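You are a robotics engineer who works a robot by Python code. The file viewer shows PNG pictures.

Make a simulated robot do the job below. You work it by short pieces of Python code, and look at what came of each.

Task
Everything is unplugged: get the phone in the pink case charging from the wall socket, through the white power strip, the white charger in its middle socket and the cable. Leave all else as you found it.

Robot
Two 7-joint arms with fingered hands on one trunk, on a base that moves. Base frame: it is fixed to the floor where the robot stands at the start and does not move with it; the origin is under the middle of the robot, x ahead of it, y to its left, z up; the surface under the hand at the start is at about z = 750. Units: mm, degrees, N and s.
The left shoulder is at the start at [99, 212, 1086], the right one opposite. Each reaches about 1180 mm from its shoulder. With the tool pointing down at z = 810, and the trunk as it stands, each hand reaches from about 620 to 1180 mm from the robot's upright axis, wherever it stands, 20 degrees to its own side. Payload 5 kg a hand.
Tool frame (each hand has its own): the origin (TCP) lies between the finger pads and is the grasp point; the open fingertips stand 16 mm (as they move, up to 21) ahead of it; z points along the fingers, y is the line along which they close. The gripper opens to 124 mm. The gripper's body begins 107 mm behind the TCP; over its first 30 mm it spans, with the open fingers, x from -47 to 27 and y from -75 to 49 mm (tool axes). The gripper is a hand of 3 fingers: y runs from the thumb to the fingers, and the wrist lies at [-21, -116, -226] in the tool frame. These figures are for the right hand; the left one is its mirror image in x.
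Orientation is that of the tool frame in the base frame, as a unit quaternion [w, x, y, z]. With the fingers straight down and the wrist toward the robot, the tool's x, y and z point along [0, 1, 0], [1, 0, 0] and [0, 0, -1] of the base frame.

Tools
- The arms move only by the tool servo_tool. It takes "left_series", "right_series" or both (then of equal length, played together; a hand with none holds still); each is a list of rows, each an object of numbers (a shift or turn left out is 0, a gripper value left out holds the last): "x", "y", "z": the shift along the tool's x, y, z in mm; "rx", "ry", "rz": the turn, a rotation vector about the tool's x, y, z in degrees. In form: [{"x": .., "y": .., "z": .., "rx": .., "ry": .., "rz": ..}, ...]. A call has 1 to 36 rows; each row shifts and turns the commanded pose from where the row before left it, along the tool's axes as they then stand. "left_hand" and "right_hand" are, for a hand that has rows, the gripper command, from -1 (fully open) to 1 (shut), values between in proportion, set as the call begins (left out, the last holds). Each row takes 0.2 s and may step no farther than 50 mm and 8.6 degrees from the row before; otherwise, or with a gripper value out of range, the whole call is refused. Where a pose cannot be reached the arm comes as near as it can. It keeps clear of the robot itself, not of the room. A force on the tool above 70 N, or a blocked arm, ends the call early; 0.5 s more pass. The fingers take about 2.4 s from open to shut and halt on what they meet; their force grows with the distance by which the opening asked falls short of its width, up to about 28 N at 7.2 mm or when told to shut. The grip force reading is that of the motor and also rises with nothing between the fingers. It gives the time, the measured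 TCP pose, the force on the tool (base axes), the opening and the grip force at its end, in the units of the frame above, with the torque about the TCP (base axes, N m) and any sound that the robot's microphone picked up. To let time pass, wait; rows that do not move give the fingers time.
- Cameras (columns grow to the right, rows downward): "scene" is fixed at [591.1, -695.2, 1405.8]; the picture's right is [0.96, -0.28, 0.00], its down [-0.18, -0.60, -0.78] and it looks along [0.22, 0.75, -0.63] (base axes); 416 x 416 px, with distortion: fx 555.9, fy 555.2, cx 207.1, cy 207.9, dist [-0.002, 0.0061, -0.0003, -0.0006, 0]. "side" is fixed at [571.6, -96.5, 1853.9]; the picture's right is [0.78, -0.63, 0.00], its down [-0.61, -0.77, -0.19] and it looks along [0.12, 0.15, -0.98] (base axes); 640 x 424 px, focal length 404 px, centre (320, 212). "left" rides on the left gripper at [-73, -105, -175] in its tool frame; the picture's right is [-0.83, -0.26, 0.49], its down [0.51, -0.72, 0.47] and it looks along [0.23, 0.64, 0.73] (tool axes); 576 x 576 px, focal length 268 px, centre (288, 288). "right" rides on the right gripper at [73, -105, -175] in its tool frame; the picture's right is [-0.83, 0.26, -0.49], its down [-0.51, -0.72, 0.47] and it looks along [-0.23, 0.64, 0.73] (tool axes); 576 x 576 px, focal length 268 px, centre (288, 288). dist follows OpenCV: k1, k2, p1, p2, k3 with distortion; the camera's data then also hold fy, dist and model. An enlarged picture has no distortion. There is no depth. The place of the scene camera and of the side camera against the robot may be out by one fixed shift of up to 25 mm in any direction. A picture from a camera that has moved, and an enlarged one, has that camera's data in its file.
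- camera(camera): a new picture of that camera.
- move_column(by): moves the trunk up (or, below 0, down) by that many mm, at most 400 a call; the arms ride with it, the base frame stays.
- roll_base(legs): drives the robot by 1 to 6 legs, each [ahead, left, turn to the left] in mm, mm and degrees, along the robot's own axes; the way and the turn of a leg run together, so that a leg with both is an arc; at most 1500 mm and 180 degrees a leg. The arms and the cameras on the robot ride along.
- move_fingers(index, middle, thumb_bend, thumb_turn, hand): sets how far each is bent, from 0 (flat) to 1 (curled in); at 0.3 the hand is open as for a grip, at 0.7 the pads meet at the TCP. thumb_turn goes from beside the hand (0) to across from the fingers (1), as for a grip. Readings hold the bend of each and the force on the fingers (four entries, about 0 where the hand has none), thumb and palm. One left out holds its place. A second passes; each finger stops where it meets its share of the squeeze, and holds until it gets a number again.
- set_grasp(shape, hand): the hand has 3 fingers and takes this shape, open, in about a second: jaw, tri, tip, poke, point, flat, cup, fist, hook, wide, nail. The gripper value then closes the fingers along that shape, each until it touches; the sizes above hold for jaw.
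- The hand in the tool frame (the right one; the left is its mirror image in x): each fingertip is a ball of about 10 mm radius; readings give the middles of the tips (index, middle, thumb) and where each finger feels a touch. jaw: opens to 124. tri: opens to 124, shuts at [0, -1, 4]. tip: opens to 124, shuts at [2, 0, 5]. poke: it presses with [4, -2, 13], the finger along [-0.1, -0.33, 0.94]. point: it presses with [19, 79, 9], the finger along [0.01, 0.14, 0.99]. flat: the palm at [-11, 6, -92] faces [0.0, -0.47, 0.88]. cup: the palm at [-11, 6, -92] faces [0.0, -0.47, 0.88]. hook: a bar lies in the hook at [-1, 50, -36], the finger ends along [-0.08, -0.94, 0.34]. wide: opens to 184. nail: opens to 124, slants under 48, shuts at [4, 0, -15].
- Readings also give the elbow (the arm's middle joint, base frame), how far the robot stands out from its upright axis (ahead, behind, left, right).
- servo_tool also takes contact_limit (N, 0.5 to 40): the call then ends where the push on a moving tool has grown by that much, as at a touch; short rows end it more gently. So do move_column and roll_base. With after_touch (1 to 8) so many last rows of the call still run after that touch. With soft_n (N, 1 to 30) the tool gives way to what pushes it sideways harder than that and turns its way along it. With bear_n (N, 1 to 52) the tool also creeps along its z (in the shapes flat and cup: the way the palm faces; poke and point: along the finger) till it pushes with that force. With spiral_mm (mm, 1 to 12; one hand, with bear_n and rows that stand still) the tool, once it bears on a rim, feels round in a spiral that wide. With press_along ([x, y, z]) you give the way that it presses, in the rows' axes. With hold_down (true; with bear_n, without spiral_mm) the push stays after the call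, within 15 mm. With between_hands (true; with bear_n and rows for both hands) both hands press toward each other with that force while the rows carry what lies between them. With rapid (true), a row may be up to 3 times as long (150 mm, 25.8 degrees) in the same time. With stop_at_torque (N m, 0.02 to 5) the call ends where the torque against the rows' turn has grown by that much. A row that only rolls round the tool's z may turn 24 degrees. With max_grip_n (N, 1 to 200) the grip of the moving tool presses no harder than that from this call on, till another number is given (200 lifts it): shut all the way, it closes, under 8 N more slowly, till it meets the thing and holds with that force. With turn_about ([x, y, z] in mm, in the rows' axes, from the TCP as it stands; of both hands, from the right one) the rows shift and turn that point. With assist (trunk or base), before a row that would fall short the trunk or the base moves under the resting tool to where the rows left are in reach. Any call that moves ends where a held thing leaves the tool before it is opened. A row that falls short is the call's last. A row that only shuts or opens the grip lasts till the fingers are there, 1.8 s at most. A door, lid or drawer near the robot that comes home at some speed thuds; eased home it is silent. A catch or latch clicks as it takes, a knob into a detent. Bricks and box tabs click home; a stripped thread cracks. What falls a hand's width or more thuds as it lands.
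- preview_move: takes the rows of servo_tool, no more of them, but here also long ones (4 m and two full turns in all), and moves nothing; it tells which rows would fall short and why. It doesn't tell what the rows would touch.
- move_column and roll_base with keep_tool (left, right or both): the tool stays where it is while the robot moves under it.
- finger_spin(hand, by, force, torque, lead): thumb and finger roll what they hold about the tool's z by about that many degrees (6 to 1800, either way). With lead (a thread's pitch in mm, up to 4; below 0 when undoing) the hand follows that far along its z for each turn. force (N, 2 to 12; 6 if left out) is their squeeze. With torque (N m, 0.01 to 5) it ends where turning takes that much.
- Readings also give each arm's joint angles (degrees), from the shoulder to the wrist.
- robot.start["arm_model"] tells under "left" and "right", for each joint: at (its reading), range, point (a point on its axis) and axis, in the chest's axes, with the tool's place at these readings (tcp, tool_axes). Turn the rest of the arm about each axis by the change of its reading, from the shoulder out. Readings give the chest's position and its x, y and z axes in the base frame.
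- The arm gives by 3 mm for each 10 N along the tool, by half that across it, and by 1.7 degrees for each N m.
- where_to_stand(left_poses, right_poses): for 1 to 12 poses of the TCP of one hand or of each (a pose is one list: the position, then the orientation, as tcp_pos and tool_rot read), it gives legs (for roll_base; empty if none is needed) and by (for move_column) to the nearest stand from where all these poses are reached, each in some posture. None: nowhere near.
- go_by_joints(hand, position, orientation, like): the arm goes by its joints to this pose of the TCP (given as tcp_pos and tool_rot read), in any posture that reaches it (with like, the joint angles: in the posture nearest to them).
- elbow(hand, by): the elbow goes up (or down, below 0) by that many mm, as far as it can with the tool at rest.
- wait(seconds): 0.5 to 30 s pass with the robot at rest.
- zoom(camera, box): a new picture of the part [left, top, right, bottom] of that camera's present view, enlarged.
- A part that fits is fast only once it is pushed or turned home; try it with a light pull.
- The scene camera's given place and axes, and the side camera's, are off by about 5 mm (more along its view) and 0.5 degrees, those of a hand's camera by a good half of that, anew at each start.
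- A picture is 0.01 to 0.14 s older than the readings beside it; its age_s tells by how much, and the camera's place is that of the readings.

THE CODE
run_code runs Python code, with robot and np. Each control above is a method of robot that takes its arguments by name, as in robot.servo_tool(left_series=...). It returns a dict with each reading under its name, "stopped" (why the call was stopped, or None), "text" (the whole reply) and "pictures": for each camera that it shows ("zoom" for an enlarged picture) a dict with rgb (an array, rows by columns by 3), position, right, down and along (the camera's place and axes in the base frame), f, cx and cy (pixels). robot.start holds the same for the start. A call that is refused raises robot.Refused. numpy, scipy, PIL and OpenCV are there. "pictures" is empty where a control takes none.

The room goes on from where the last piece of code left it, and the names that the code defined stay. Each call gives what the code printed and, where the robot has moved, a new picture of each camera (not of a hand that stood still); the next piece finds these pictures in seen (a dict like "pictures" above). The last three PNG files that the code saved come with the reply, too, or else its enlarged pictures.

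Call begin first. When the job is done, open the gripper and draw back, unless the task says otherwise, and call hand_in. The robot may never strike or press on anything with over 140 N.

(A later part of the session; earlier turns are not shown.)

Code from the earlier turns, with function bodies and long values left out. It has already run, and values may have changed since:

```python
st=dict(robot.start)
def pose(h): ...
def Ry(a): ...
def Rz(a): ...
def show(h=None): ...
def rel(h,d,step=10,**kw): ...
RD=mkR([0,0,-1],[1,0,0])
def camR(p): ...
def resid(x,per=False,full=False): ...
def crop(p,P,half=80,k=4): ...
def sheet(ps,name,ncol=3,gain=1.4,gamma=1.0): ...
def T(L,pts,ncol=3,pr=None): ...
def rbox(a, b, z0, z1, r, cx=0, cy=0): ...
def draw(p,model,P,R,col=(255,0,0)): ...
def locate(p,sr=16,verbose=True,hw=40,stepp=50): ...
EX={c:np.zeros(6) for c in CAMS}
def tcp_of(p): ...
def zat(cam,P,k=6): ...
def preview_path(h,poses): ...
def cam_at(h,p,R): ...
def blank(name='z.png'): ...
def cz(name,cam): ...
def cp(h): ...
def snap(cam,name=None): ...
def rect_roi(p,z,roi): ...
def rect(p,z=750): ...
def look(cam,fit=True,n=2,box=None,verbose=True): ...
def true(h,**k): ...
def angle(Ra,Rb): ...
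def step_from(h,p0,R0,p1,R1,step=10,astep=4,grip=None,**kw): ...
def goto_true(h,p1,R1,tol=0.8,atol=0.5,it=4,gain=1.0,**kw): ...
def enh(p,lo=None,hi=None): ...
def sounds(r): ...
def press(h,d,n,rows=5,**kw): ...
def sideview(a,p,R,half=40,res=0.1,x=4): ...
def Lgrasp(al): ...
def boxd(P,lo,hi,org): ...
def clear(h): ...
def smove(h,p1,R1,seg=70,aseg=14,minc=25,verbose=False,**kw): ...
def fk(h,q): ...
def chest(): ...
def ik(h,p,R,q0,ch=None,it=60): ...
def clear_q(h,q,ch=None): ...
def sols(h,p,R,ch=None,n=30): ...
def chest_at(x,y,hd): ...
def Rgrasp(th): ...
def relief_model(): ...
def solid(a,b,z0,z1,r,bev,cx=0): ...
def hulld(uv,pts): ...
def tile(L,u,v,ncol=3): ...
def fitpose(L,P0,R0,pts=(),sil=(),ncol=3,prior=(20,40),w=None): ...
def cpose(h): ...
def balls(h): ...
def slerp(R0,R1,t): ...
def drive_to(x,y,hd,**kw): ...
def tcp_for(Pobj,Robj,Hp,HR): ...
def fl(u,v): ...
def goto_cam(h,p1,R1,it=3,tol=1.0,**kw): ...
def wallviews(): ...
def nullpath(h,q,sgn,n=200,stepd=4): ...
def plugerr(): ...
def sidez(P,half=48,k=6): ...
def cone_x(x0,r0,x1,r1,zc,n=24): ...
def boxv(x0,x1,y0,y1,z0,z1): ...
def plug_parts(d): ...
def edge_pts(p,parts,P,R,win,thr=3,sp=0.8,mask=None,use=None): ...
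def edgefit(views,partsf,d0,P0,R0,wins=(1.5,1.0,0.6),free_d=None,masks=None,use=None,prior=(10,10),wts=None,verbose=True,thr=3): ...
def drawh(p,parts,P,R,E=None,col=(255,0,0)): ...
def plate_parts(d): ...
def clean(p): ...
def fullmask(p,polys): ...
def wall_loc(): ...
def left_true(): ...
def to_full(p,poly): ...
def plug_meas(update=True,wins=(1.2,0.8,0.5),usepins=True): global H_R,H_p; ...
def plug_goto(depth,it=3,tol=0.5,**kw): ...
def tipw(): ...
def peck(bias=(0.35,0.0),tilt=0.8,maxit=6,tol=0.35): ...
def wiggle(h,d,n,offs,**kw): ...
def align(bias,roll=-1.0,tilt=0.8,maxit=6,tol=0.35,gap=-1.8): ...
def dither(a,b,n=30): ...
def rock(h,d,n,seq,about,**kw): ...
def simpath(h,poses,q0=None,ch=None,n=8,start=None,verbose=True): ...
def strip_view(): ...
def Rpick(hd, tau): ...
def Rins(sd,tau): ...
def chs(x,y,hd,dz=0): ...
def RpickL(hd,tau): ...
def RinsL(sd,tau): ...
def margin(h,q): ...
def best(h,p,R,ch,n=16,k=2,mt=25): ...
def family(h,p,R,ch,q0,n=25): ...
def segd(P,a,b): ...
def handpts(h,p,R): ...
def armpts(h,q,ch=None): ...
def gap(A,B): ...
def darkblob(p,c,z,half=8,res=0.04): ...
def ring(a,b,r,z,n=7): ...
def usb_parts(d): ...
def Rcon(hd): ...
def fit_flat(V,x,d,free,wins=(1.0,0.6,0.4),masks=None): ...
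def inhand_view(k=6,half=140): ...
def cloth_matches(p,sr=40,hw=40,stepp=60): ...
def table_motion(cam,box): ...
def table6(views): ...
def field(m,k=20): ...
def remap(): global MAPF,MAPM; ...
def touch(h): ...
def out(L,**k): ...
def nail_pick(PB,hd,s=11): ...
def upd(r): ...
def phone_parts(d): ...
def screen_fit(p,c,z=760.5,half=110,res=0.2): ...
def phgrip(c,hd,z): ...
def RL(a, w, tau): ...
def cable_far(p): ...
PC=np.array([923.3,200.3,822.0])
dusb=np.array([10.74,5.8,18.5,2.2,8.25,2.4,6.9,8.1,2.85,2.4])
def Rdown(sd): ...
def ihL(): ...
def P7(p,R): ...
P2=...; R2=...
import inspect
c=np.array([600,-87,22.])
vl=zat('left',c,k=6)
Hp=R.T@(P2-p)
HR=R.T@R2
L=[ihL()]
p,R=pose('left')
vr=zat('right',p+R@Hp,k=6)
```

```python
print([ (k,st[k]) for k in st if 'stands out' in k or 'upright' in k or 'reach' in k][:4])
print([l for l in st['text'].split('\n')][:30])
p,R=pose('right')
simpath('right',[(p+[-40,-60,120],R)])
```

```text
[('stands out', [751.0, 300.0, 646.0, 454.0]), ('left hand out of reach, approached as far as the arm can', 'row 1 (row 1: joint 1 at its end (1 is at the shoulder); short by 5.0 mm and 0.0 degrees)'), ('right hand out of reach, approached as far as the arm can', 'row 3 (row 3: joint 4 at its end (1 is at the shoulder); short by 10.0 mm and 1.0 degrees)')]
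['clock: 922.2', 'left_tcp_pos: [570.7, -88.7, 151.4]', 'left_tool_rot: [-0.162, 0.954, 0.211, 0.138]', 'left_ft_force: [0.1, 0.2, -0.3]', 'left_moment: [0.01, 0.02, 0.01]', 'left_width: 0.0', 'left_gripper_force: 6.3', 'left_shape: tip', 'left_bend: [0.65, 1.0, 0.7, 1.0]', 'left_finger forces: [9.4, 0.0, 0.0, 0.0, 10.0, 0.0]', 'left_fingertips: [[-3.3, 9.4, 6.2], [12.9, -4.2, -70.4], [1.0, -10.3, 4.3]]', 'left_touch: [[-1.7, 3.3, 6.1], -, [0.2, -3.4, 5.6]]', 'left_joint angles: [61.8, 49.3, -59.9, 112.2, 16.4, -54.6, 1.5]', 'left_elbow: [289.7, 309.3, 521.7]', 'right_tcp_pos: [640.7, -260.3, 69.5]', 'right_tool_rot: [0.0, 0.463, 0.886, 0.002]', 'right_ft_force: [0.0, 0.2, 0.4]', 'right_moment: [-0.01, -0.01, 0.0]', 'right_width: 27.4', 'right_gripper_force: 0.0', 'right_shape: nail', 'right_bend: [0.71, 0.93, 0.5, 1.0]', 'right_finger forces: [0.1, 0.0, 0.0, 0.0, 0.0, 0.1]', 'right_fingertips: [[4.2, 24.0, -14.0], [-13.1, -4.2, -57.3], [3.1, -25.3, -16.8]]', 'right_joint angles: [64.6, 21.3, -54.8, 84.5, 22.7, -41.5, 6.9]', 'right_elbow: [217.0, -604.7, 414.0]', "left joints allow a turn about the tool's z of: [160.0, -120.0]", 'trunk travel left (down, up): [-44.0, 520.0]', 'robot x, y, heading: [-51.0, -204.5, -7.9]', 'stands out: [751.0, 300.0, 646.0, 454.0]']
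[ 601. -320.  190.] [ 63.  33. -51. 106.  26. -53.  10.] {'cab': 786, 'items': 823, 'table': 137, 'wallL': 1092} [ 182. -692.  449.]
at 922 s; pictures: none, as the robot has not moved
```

```python
p,R=pose('right')
smove('right',p+[-40,-60,120],R)
L=[ihL()]
drive_to(-240,-230,-7.9)
L.append(ihL());print(touch('left'),st['left_finger forces'])
show()
out(L,ncol=4)
```

```text
base [-234.9, -229.9, -8.1] None []
['left_touch: [[-0.8, 3.2, 6.0], -, [0.2, -2.3, 6.8]]'] [9.2, 0.0, 0.0, 0.0, 10.0, 0.0]
left p [ 385.3 -114.8  150.6] z [ 0.19  0.37 -0.91] y [ 0.45 -0.86 -0.25] F [0.0, -0.2, -0.2] M [-0.01, 0.0, -0.03] w 0.0 g 6.0 
   j [61.8, 49.3, -59.9, 112.2, 16.5, -54.7, 1.5] el [103.9, 277.4, 525.6] ff [9.2, 0.0, 0.0, 0.0, 10.0, 0.0]
right p [ 415.  -348.   190.9] z [ 0.  0. -1.] y [0.82 0.57 0.  ] F [0.6, -0.5, 0.2] M [0.0, 0.0, 0.01] w 27.4 g 0.1 
   j [62.8, 33.3, -51.2, 106.4, 26.3, -52.7, 10.7] el [-1.9, -722.9, 451.1] ff [0.0, 0.0, 0.0, 0.0, 0.0, 0.0]
at 926 s; pictures: scene, right, left, side, v43.png
```

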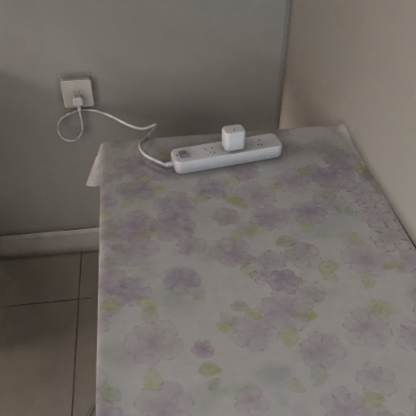

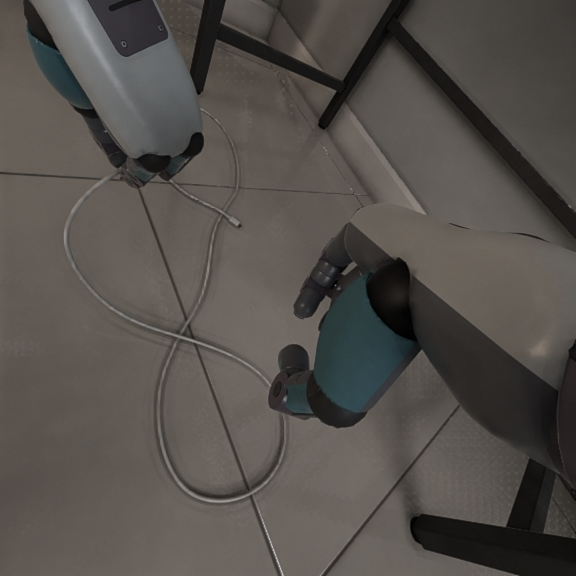

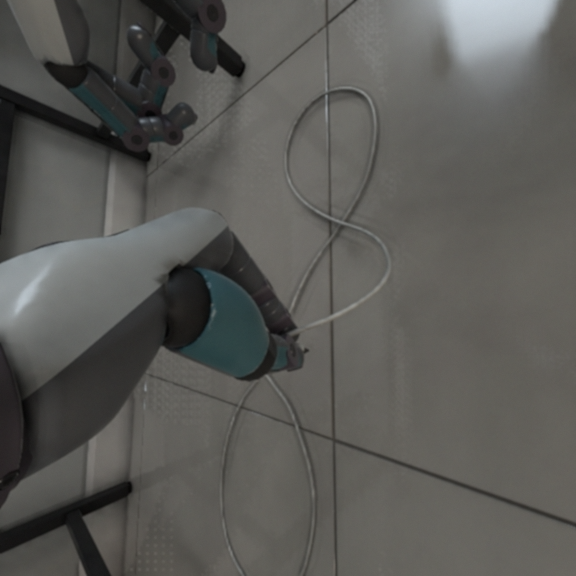

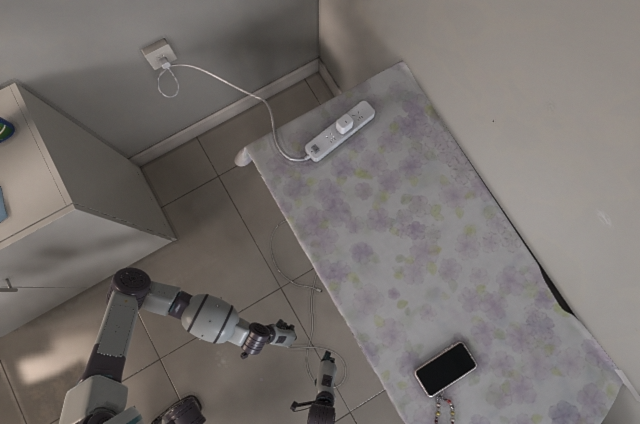

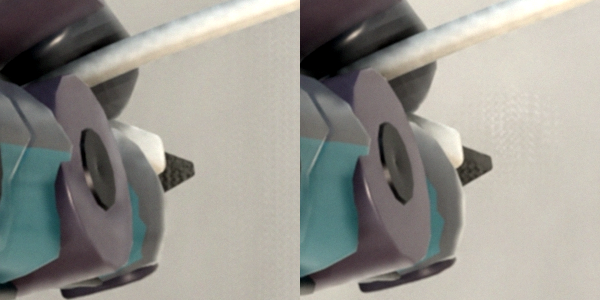

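```python
L=[]
for by in (140,160):
    r=upd(robot.move_column(by=by));print(r['stopped'],st['chest position'],pose('left')[0],pose('right')[0],clear('left'),clear('right'))
    L.append(ihL());print(touch('left'),st['left_finger forces'])
    if r['stopped'] or st['left_finger forces'][0]<7: break
show()
out(L,ncol=4)
```

```text
None [-128.5, -246.1, 1004.8] [ 385.6 -115.3  288.7] [ 415.4 -346.2  329.5] {'cab': 206, 'items': 206, 'table': 243, 'wallL': 607} {'cab': 815, 'items': 834, 'table': 166, 'wallL': 1200}
['left_touch: [[-1.3, 3.1, 5.3], -, [-0.1, -2.6, 5.6]]'] [9.3, 0.0, 0.1, 0.1, 9.9, 0.0]
None [-165.2, -242.6, 1162.5] [ 384.9 -115.4  448.8] [ 414.8 -346.6  488.1] {'cab': 225, 'items': 225, 'table': 235, 'wallL': 626} {'cab': 816, 'items': 835, 'table': 162, 'wallL': 1201}
['left_touch: [[-1.5, 4.0, 6.0], -, [-0.3, -2.8, 5.4]]'] [9.2, 0.0, 0.0, 0.1, 10.0, 0.0]
left p [ 384.9 -115.4  448.8] z [ 0.19  0.37 -0.91] y [ 0.45 -0.86 -0.25] F [0.3, 0.2, -0.4] M [-0.01, 0.02, 0.03] w 0.0 g 5.8 
   j [42.0, 37.6, -41.9, 102.8, 22.2, -57.6, -18.6] el [7.6, 227.5, 765.7] ff [9.2, 0.0, 0.0, 0.1, 10.0, 0.0]
right p [ 414.8 -346.6  488.1] z [ 0.    0.01 -1.  ] y [0.82 0.57 0.01] F [-0.4, -0.1, 0.3] M [-0.01, -0.01, 0.01] w 27.4 g 0.0 
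   j [48.5, 24.0, -40.3, 95.7, 31.4, -55.0, -4.8] el [-57.0, -646.2, 727.8] ff [0.0, 0.0, 0.1, 0.0, 0.1, 0.0]
at 931 s; pictures: scene, right, left, side, v44.png
```

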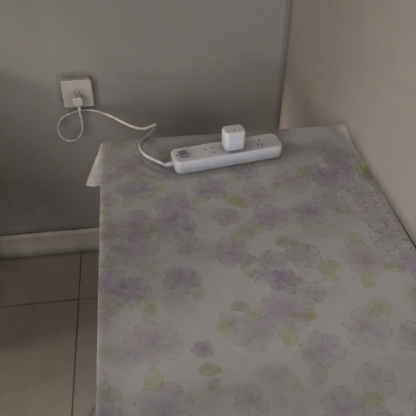

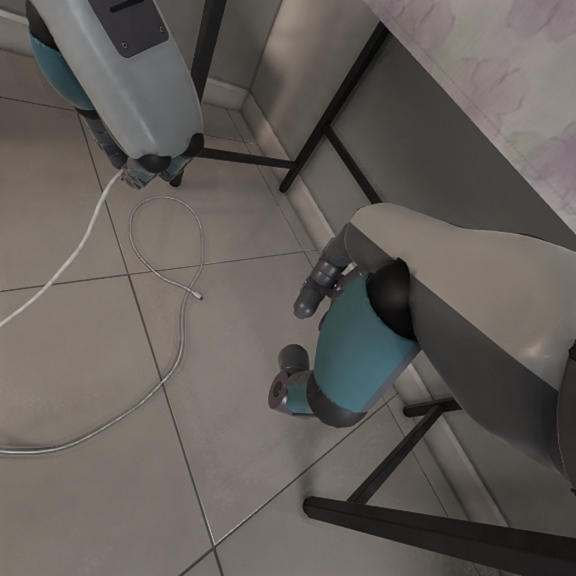

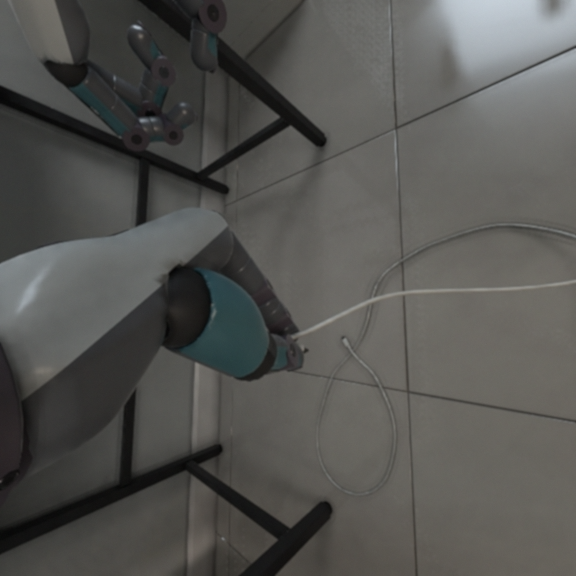

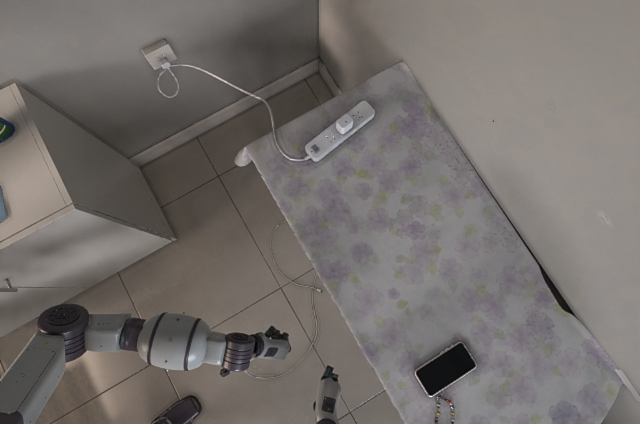

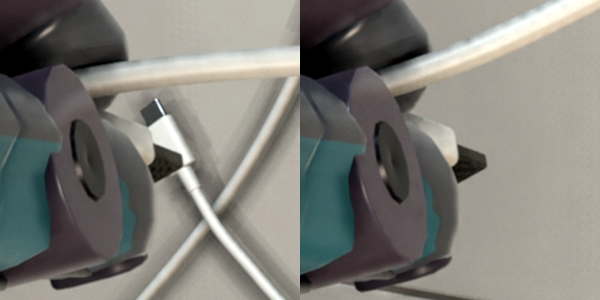

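```python
RiL=Rdown(1)@HR.T;print(RiL)
p,R=pose('left')
q=simpath('left',[(np.array([450,-100,650]),slerp(R,RiL,0.5)),(np.array([480,-60,920]),RiL)])
pr,Rr=pose('right')
qr=simpath('right',[(np.array([400,-420,700]),Rr),(np.array([440,-450,920]),Rr)])
pi=PC-RiL@Hp;print(pi)
for b in [(26,170,-4),(0,100,0),(0,0,0),(0,-100,0),(-50,0,0),(50,0,0),(50,-100,0)]:
    ch=chest_at(*b);print(b);best('left',pi,RiL,ch)
```

```text
[[-0.11  0.99  0.03]
 [ 0.95  0.09  0.3 ]
 [ 0.3   0.06 -0.95]]
[ 450 -100  650] [ 45.  33. -28. 118.  10. -83.   8.] {'cab': 230, 'items': 230, 'table': 225, 'wallL': 630} [ 33. 190. 756.]
  fail at 0.875 toward [480 -60 920] [  59.56   27.3   -20.54  126.12    4.5  -112.02   19.72]
[ 400 -420  700] [ 54.  35. -32. 116.  43. -74.   1.] {'cab': 825, 'items': 843, 'table': 162, 'wallL': 1210} [ -38. -732.  786.]
[ 440 -450  920] [ 75.  34. -26. 117.  57. -93.   6.] {'cab': 898, 'items': 909, 'table': 241, 'wallL': 1279} [  79. -746.  870.]
[922.66 198.87 840.69]
(26, 170, -4)
     m 27 [ 135.   21. -120.   86.   58.  -72.   81.] 130 [ 585.  488. 1227.]
     m 21 [103.  24. -73.  86.  28. -94.  58.] 104 [ 562.  512. 1011.]
(0, 100, 0)
     m 35 [118.  25. -94.  82.  42. -80.  63.] 141 [ 528.  487. 1110.]
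     m 30 [ 132.   22. -117.   82.   56.  -68.   74.] 164 [ 536.  461. 1211.]
(0, 0, 0)
     m 34 [109.  34. -80.  85.  36. -81.  53.] 174 [ 486.  454. 1056.]
     m 32 [104.  33. -72.  85.  32. -83.  49.] 168 [ 482.  448. 1024.]
(0, -100, 0)
     m 44 [116.  43. -91.  86.  42. -71.  53.] 204 [ 454.  414. 1104.]
     m 36 [100.  41. -66.  86.  32. -79.  42.] 204 [ 442.  400. 1015.]
(-50, 0, 0)
     m 46 [ 122.   30. -100.   75.   48.  -69.   58.] 189 [ 466.  420. 1137.]
     m 37 [107.  29. -75.  75.  34. -78.  47.] 164 [ 453.  417. 1042.]
(50, 0, 0)
     m 38 [ 122.   38. -101.   95.   44.  -77.   66.] 204 [ 530.  482. 1140.]
     m 36 [119.  39. -96.  95.  42. -79.  64.] 203 [ 527.  484. 1120.]
(50, -100, 0)
     m 32 [ 95.  44. -62.  95.  31. -83.  44.] 204 [464. 424. 998.]
     m 27 [ 84.  38. -45.  95.  22. -88.  34.] 168 [455. 389. 927.]
at 931 s; pictures: none, as the robot has not moved
```

```python
p,R=pose('left')
Rt=Ry(-22)@RiL;print(Rt[:,2])
q=simpath('left',[(np.array([450,-100,650]),slerp(R,Rt,0.5)),(np.array([520,-80,890]),Rt)])
L=[]
if q is not None:
    smove('left',[450,-100,650],slerp(R,Rt,0.5),step=12,astep=2.5);L.append(ihL());print(touch('left'),st['left_finger forces'])
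    smove('right',[400,-420,700],Rr)
out(L,ncol=4);show()
```

```text
[ 0.38  0.3  -0.87]
[ 450 -100  650] [ 38.  33. -25. 121.   1. -71.  10.] {'cab': 227, 'items': 227, 'table': 238, 'wallL': 628} [-20. 198. 744.]
[520 -80 890] [ 54.  19. -18. 128. -20. -95.  24.] {'cab': 268, 'items': 268, 'table': 261, 'wallL': 668} [ 93.  84. 738.]
['left_touch: [[-0.7, 3.5, 5.9], -, [-0.1, -1.8, 4.9]]'] [9.4, 0.0, 0.1, 0.1, 9.8, 0.0]
left p [452.  -98.9 652. ] z [ 0.28  0.31 -0.91] y [ 0.87 -0.48  0.1 ] F [-0.9, 0.6, -0.3] M [0.0, 0.0, -0.01] w 0.0 g 6.5 
   j [37.8, 31.9, -24.4, 121.2, 1.4, -71.5, 9.0] el [-20.3, 192.8, 740.1] ff [9.4, 0.1, 0.1, 0.0, 9.9, 0.1]
right p [ 403.  -421.1  700. ] z [ 0.    0.01 -1.  ] y [0.82 0.57 0.01] F [0.0, -0.4, 0.1] M [0.02, 0.03, 0.02] w 27.4 g 0.0 
   j [54.5, 34.5, -31.9, 116.2, 43.4, -74.3, 0.8] el [-35.9, -731.8, 784.8] ff [0.1, 0.1, 0.0, 0.1, 0.1, 0.0]
at 946 s; pictures: scene, right, left, side, v45.png
```

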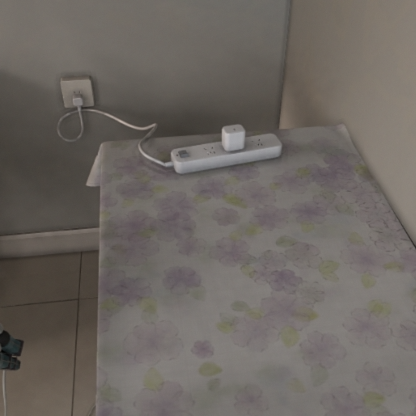

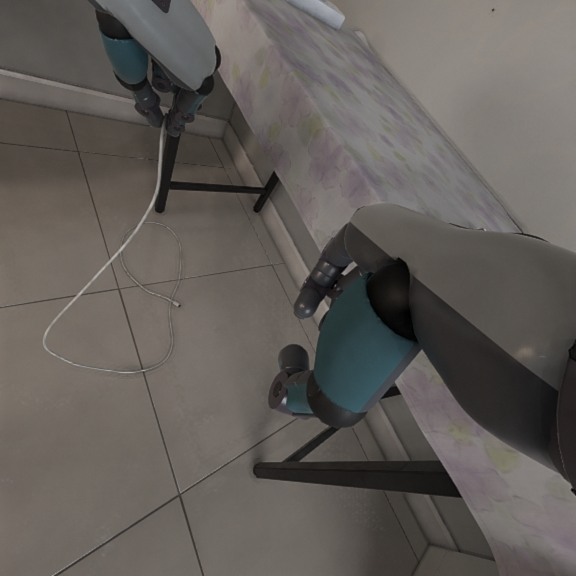

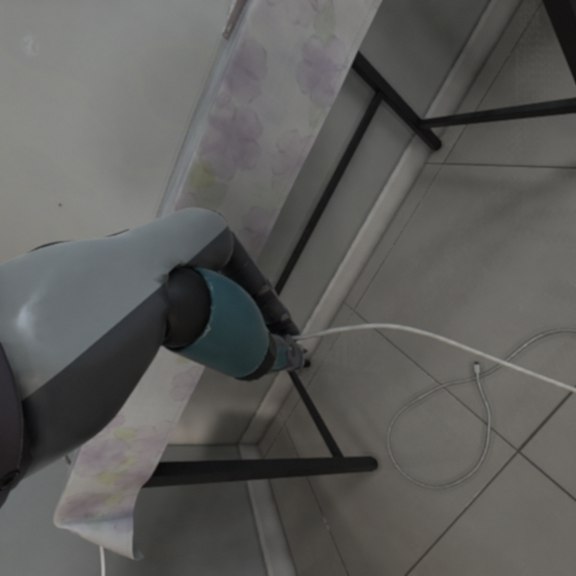

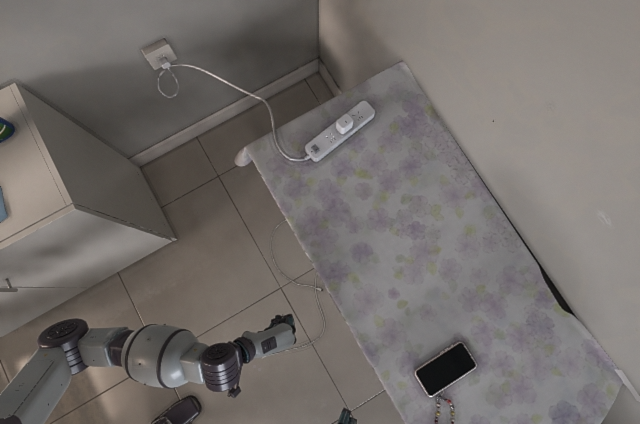

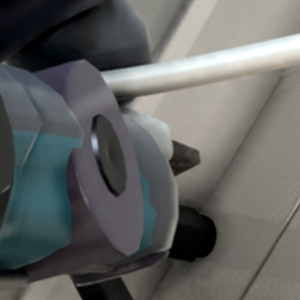

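```python
p,R=pose('left');c=p+R@Hp
vl=zat('left',c,k=6);vr=zat('right',c,k=6)
P_,R_=p+R@Hp,R@HR
out([enh(drawh(crop(vl,c,half=144,k=2),usb_parts(dusb),P_,R_)),enh(drawh(crop(vr,c,half=144,k=2),usb_parts(dusb),P_,R_)),enh(crop(vl,c,half=144,k=2)),enh(crop(vr,c,half=144,k=2))],ncol=2)
print(st['left_fingertips'],st['left_bend'])
```

```text
[[-3.3, 9.4, 6.2], [12.9, -4.2, -70.4], [1.0, -10.3, 4.3]] [0.65, 1.0, 0.7, 1.0]
at 950 s; pictures: v46.png
```

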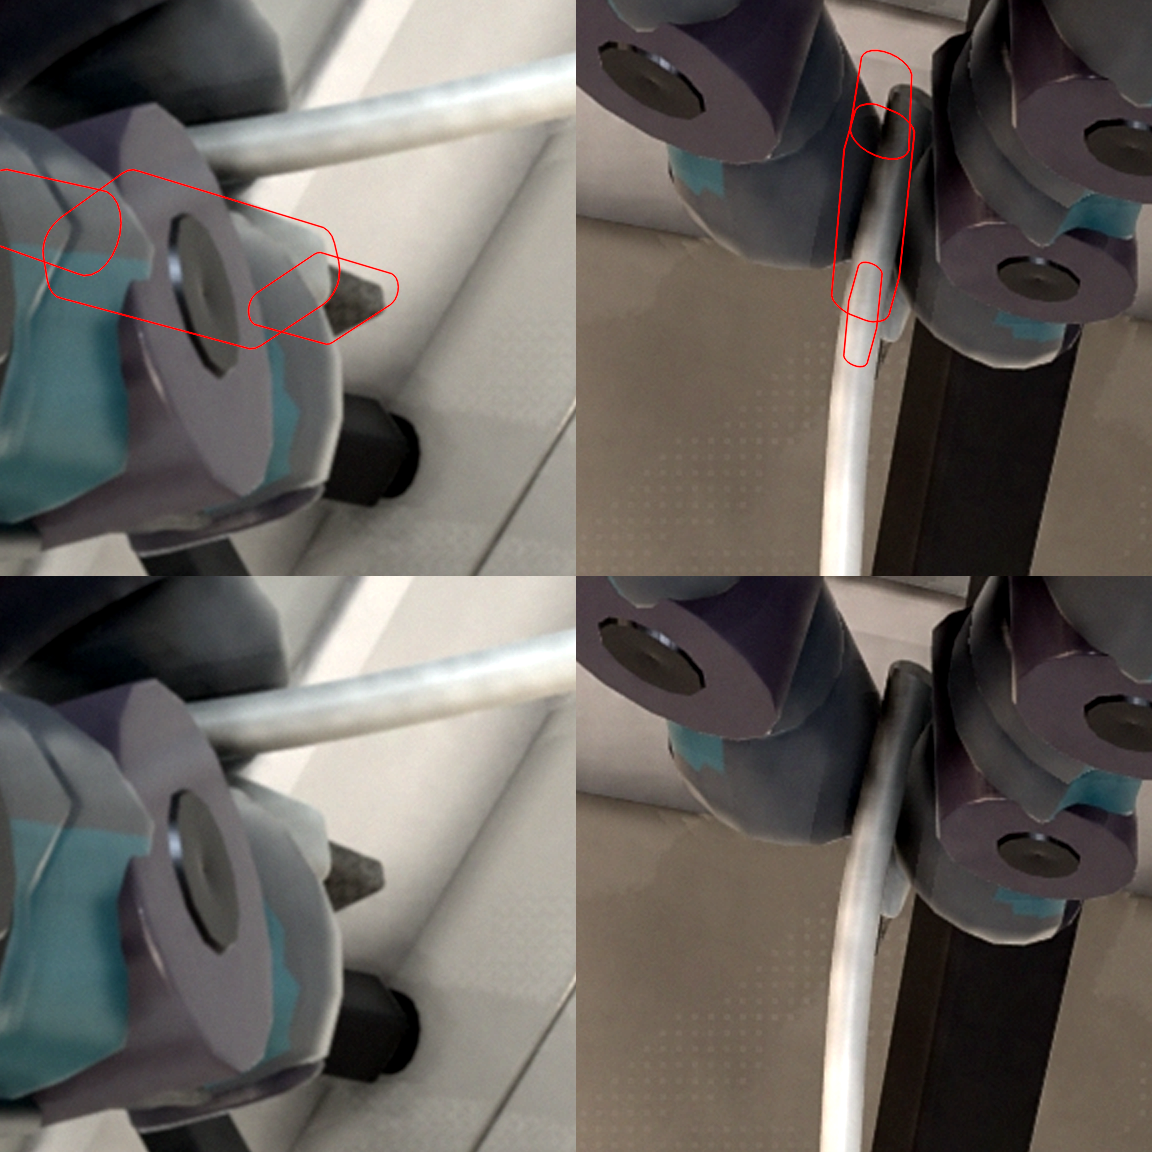

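```python
L=[]
smove('left',[520,-80,890],Rt,step=12,astep=2.5);L.append(ihL());print(touch('left'),st['left_finger forces'])
smove('right',[440,-450,920],Rr)
L.append(ihL())
out(L,ncol=4);show()
```

```text
['left_touch: [[-1.0, 3.4, 6.4], -, [-0.7, -2.2, 5.0]]'] [9.5, 0.0, 0.1, 0.0, 9.5, 0.0]
left p [518.6 -81.1 889.3] z [ 0.38  0.3  -0.87] y [0.9  0.09 0.43] F [-0.3, -0.1, 0.3] M [0.0, -0.02, -0.01] w 0.0 g 5.8 
   j [53.3, 18.6, -17.8, 128.2, -20.1, -94.7, 23.1] el [88.8, 80.1, 734.2] ff [9.6, 0.1, 0.1, 0.0, 9.5, 0.1]
right p [ 440.7 -446.8  920.4] z [ 0.    0.01 -1.  ] y [0.82 0.57 0.01] F [0.3, 0.7, 1.1] M [0.01, -0.01, -0.02] w 27.4 g 0.0 
   j [74.9, 33.7, -26.8, 117.4, 57.3, -93.4, 6.1] el [81.4, -743.2, 870.5] ff [0.0, 0.0, 0.0, 0.0, 0.1, 0.1]
at 961 s; pictures: scene, right, left, side, v47.png
```

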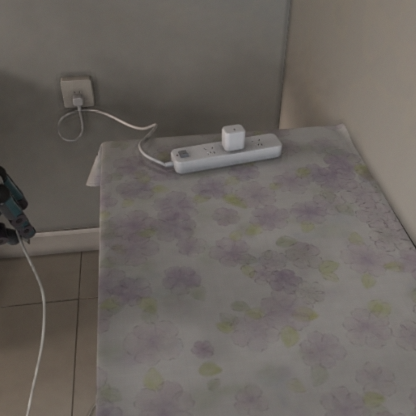

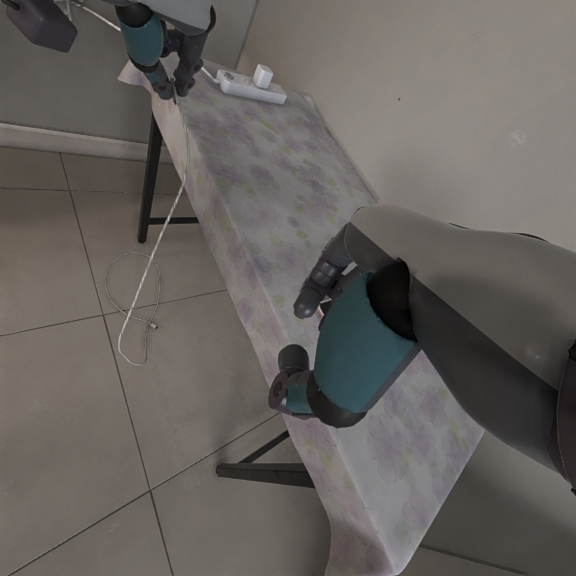

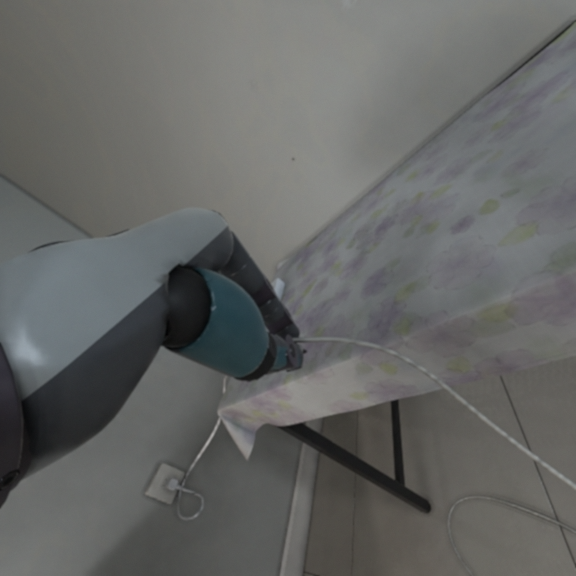

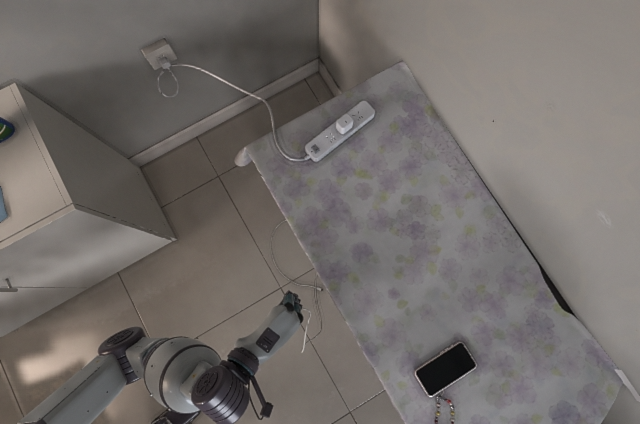

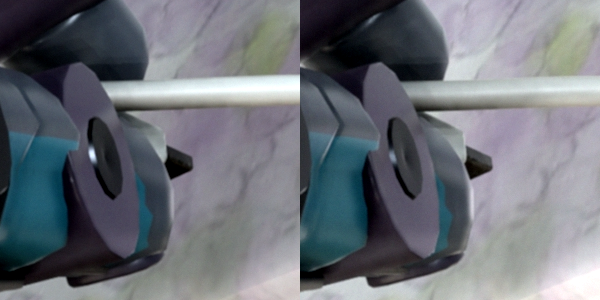

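```python
L=[]
drive_to(-10,-100,0)
L.append(ihL());print(touch('left'),st['left_finger forces'])
show();print(clear('left'),clear('right'))
out(L,ncol=4)
```

```text
base [-14.2, -102.0, 0.3] None []
['left_touch: [[-1.0, 1.9, 7.2], -, [1.4, -1.7, 5.4]]'] [6.5, 0.1, 0.0, 0.1, 6.1, 0.0]
left p [712.6 158.5 890. ] z [ 0.34  0.35 -0.87] y [0.88 0.22 0.43] F [-0.7, 0.3, -0.8] M [0.01, -0.02, -0.02] w 0.0 g 3.0 
   j [53.3, 18.6, -17.7, 128.2, -20.1, -94.7, 23.1] el [266.6, 257.2, 737.0] ff [6.5, 0.1, 0.0, 0.1, 6.1, 0.0]
right p [ 689.2 -215.4  922.1] z [ 0.    0.01 -1.  ] y [0.73 0.68 0.01] F [-0.1, 0.6, 0.3] M [0.0, 0.02, -0.01] w 27.4 g 0.1 
   j [75.0, 33.7, -26.8, 117.3, 57.3, -93.4, 6.1] el [374.5, -561.5, 870.4] ff [0.1, 0.0, 0.1, 0.0, 0.0, 0.0]
{'cab': 172, 'items': 205, 'table': 191, 'wallL': 563} {'cab': 820, 'items': 763, 'table': 127, 'wallL': 1053}
at 964 s; pictures: scene, right, left, side, v48.png
```

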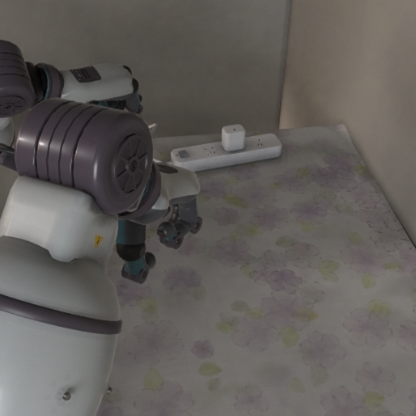

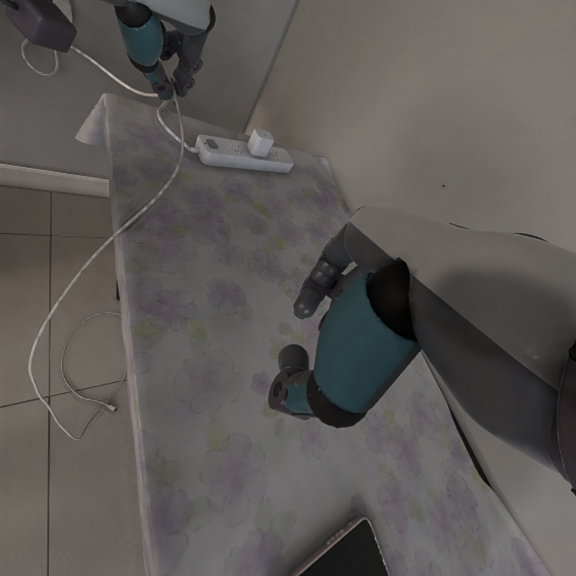

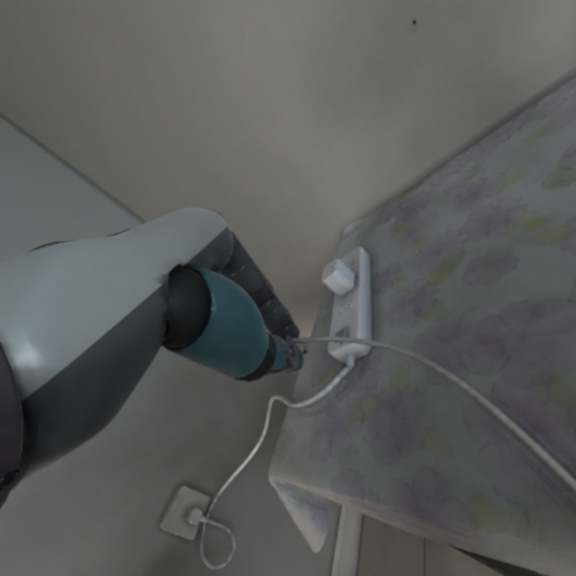

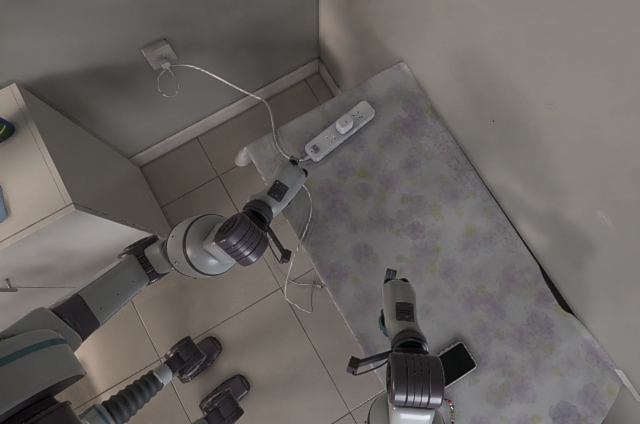

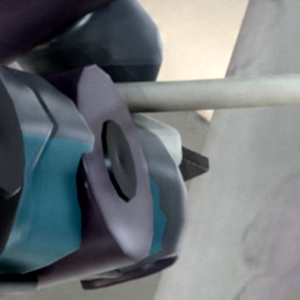

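```python
p,R=pose('left');c=p+R@Hp
vl=zat('left',c,k=6);vr=zat('right',c,k=6)
P_,R_=p+R@Hp,R@HR
out([enh(drawh(crop(vl,c,half=144,k=2),usb_parts(dusb),P_,R_)),enh(drawh(crop(vr,c,half=96,k=3),usb_parts(dusb),P_,R_)),enh(crop(vl,c,half=144,k=2)),enh(crop(vr,c,half=96,k=3))],ncol=2)
print(st['left_fingertips'],st['left_bend'])
```

```text
[[-3.3, 9.4, 6.2], [13.4, -3.6, -65.2], [1.9, -10.6, 4.8]] [0.64, 0.98, 0.7, 1.0]
at 965 s; pictures: v49.png
```

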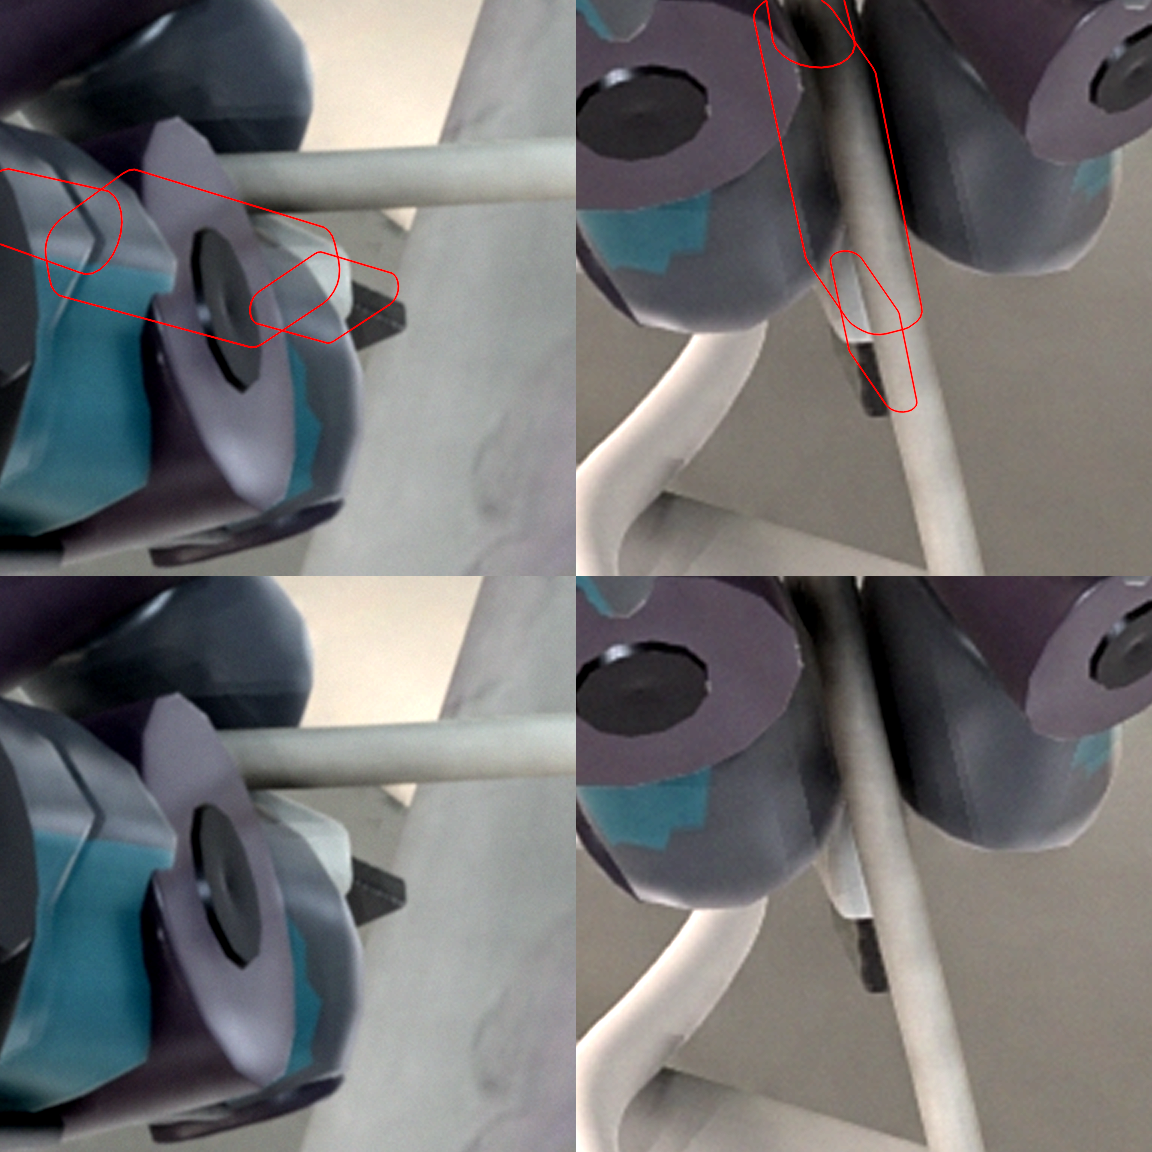

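```python
p,R=pose('left')
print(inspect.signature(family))
simpath('left',[(np.array([850,170,890]),Rt),(pi+[0,0,40],RiL),(pi,RiL)])
Q=best('left',p,R,None,k=6)
```

```text
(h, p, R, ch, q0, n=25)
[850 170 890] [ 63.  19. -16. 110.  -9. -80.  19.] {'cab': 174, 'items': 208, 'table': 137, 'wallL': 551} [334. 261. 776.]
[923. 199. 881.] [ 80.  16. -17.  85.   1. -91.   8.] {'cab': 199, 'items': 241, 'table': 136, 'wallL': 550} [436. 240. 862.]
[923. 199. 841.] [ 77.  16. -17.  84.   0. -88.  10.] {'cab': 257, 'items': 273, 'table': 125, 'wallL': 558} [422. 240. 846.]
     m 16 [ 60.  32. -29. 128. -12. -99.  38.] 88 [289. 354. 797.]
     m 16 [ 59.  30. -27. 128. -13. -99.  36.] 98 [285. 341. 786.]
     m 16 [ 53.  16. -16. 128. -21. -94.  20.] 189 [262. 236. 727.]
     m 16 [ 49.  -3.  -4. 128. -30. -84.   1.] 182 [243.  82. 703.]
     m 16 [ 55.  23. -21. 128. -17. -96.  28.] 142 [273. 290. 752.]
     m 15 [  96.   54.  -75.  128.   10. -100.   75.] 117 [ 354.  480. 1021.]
at 965 s; pictures: none, as the robot has not moved
```

```python
L=[]
smove('left',[850,170,890],Rt,step=10,astep=2.5);L.append(ihL());print(touch('left'),st['left_finger forces'])
if st['left_finger forces'][0]>4:
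    smove('left',pi+[0,0,40],RiL,step=10,astep=2.5);L.append(ihL());print(touch('left'),st['left_finger forces'])
show('left');out(L,ncol=4)
```

```text
['left_touch: [[-0.8, 2.9, 6.0], -, [1.5, -1.9, 6.1]]'] [6.4, 0.1, 0.0, 0.0, 5.9, 0.0]
['left_touch: [[-1.0, 2.9, 5.5], -, [0.7, -1.2, 6.0]]'] [6.5, 0.0, 0.0, 0.1, 5.8, 0.0]
left p [922.3 195.9 879.3] z [ 0.03  0.3  -0.95] y [0.99 0.09 0.06] F [0.0, 0.1, 0.0] M [-0.04, 0.02, -0.02] w 0.0 g 2.8 
   j [79.7, 16.0, -16.4, 85.1, 0.7, -91.3, 7.9] el [435.8, 235.4, 862.3] ff [6.5, 0.0, 0.0, 0.1, 5.8, 0.0]
at 972 s; pictures: scene, left, side, v50.png
```

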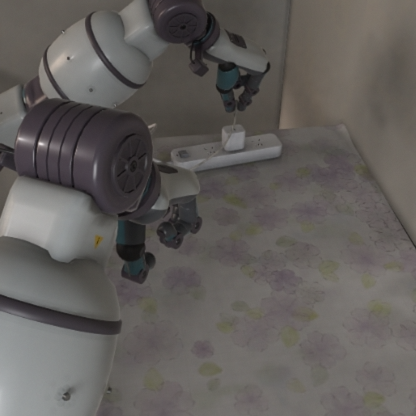

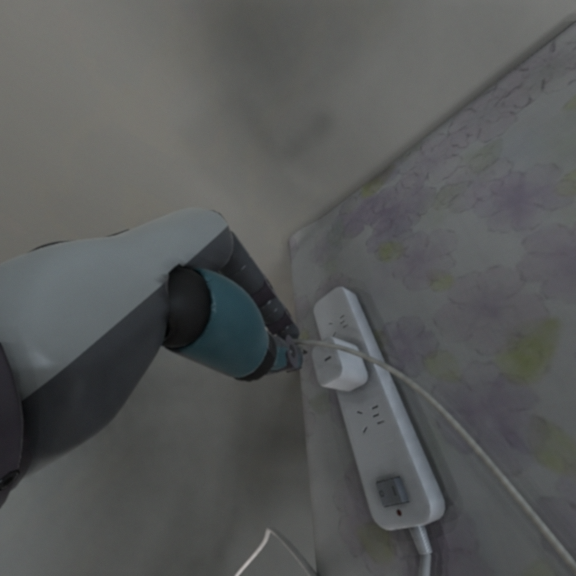

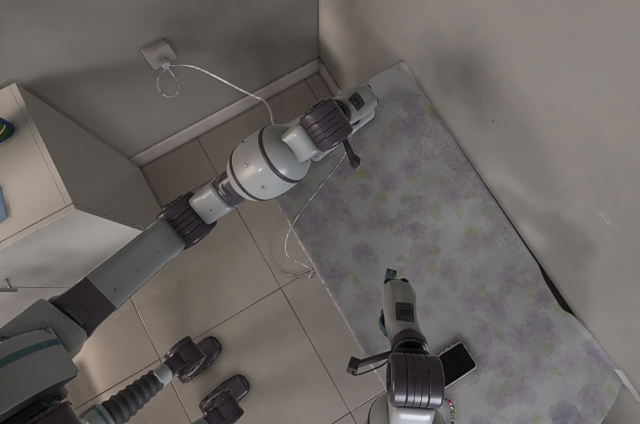

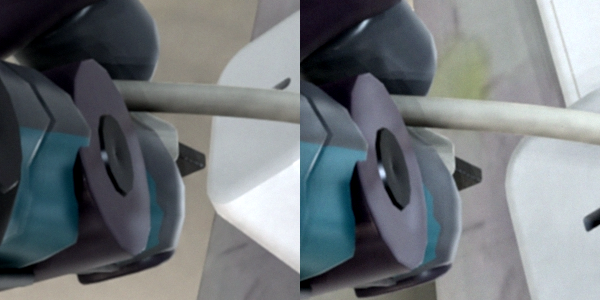

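```python
Rv=Rz(43)@Ry(-25)@RD;print(Rv[:,2],Rv[:,1])
pv=np.array([820,-75,930])-Rv@[73,-105,-175];print(pv)
q=simpath('right',[(np.array([850,-150,900]),Rv),(pv,Rv)])
if q is not None:
    smove('right',[850,-150,900],Rv);smove('right',pv,Rv,contact_limit=8)
show()
```

```text
[ 0.31  0.29 -0.91] [0.66 0.62 0.42]
[993.47 -13.05 815.77]
[ 850 -150  900] [ 72.  24. -25. 100.  52. -63.  -9.] {'cab': 820, 'items': 763, 'table': 100, 'wallL': 1014} [ 385. -488.  829.]
[993. -13. 816.] [ 84.   6. -32.  64.  49. -48. -22.] {'cab': 779, 'items': 758, 'table': 79, 'wallL': 860} [ 467. -342.  874.]
left p [922.3 196.  879.3] z [ 0.03  0.3  -0.95] y [0.99 0.09 0.06] F [1.1, 0.3, 0.0] M [0.07, 0.02, 0.01] w 0.0 g 3.2 
   j [79.6, 16.0, -16.4, 85.2, 0.7, -91.1, 8.0] el [437.7, 236.8, 861.6] ff [6.6, 0.1, 0.0, 0.0, 6.0, 0.1]
right p [995.7 -11.6 819.5] z [ 0.31  0.29 -0.9 ] y [0.66 0.62 0.43] F [-0.4, -0.2, 0.4] M [0.0, 0.0, 0.02] w 27.4 g 0.0 
   j [84.9, 7.6, -34.7, 63.9, 51.0, -45.9, -20.3] el [471.4, -351.6, 884.0] ff [0.1, 0.1, 0.0, 0.0, 0.0, 0.1]
at 988 s; pictures: scene, right, side
```

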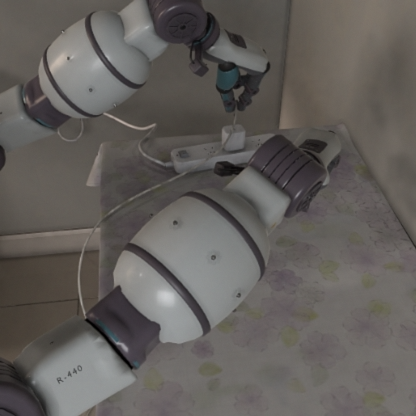

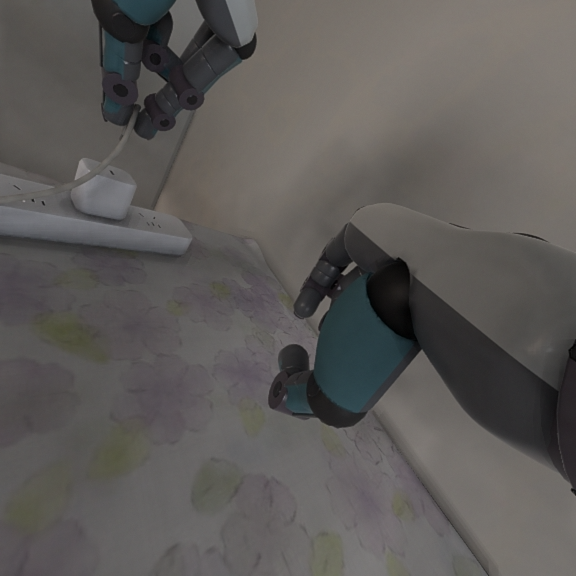

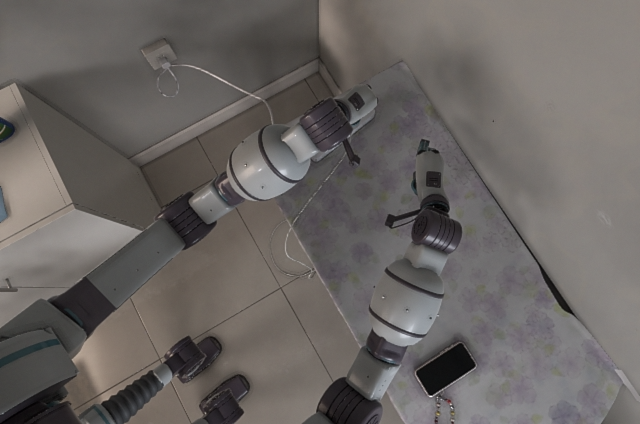

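```python
pt,Rt_=true('left');prt,Rrt=true('right')
print(pt,pose('left')[0],EX['left'],EX['right'])
c=pt+Rt_@Hp
vl=zat('left',(c+PC)/2,k=6);vr=zat('right',(c+PC)/2,k=6);vs=zat('scene',c,k=6)
P_,R_=c,Rt_@HR
def dr(v,P_,R_,half=144,k=2,c=None):
    c=P_ if c is None else c
    q=enh(crop(v,c,half=half,k=k));q=drawh(q,usb_parts(dusb),P_,R_)
    return drawh(q,[ring(8.3,2.5,1.2,0)],PC,Rdown(1),col=(0,255,0))
out([dr(vl,P_,R_,288,1,(c+PC)/2),dr(vr,P_,R_,288,1,(c+PC)/2),dr(vs,P_,R_,104,3),enh(crop(vl,c,144,2)),enh(crop(vr,c,96,3)),enh(crop(vs,c,72,4))],ncol=3)
```

```text
locate left 45 med 0.042 corr [ 0.34 -1.53 -0.28  0.07  0.03 -0.05]
locate right 40 med 0.026 corr [-0.16 -0.52  0.33  0.02  0.02  0.03]
[922.87 195.28 880.02] [922.3 196.  879.3] [ 0.34 -1.53 -0.28  0.07  0.03 -0.05] [-0.16 -0.52  0.33  0.02  0.02  0.03]
at 988 s; pictures: v51.png
```

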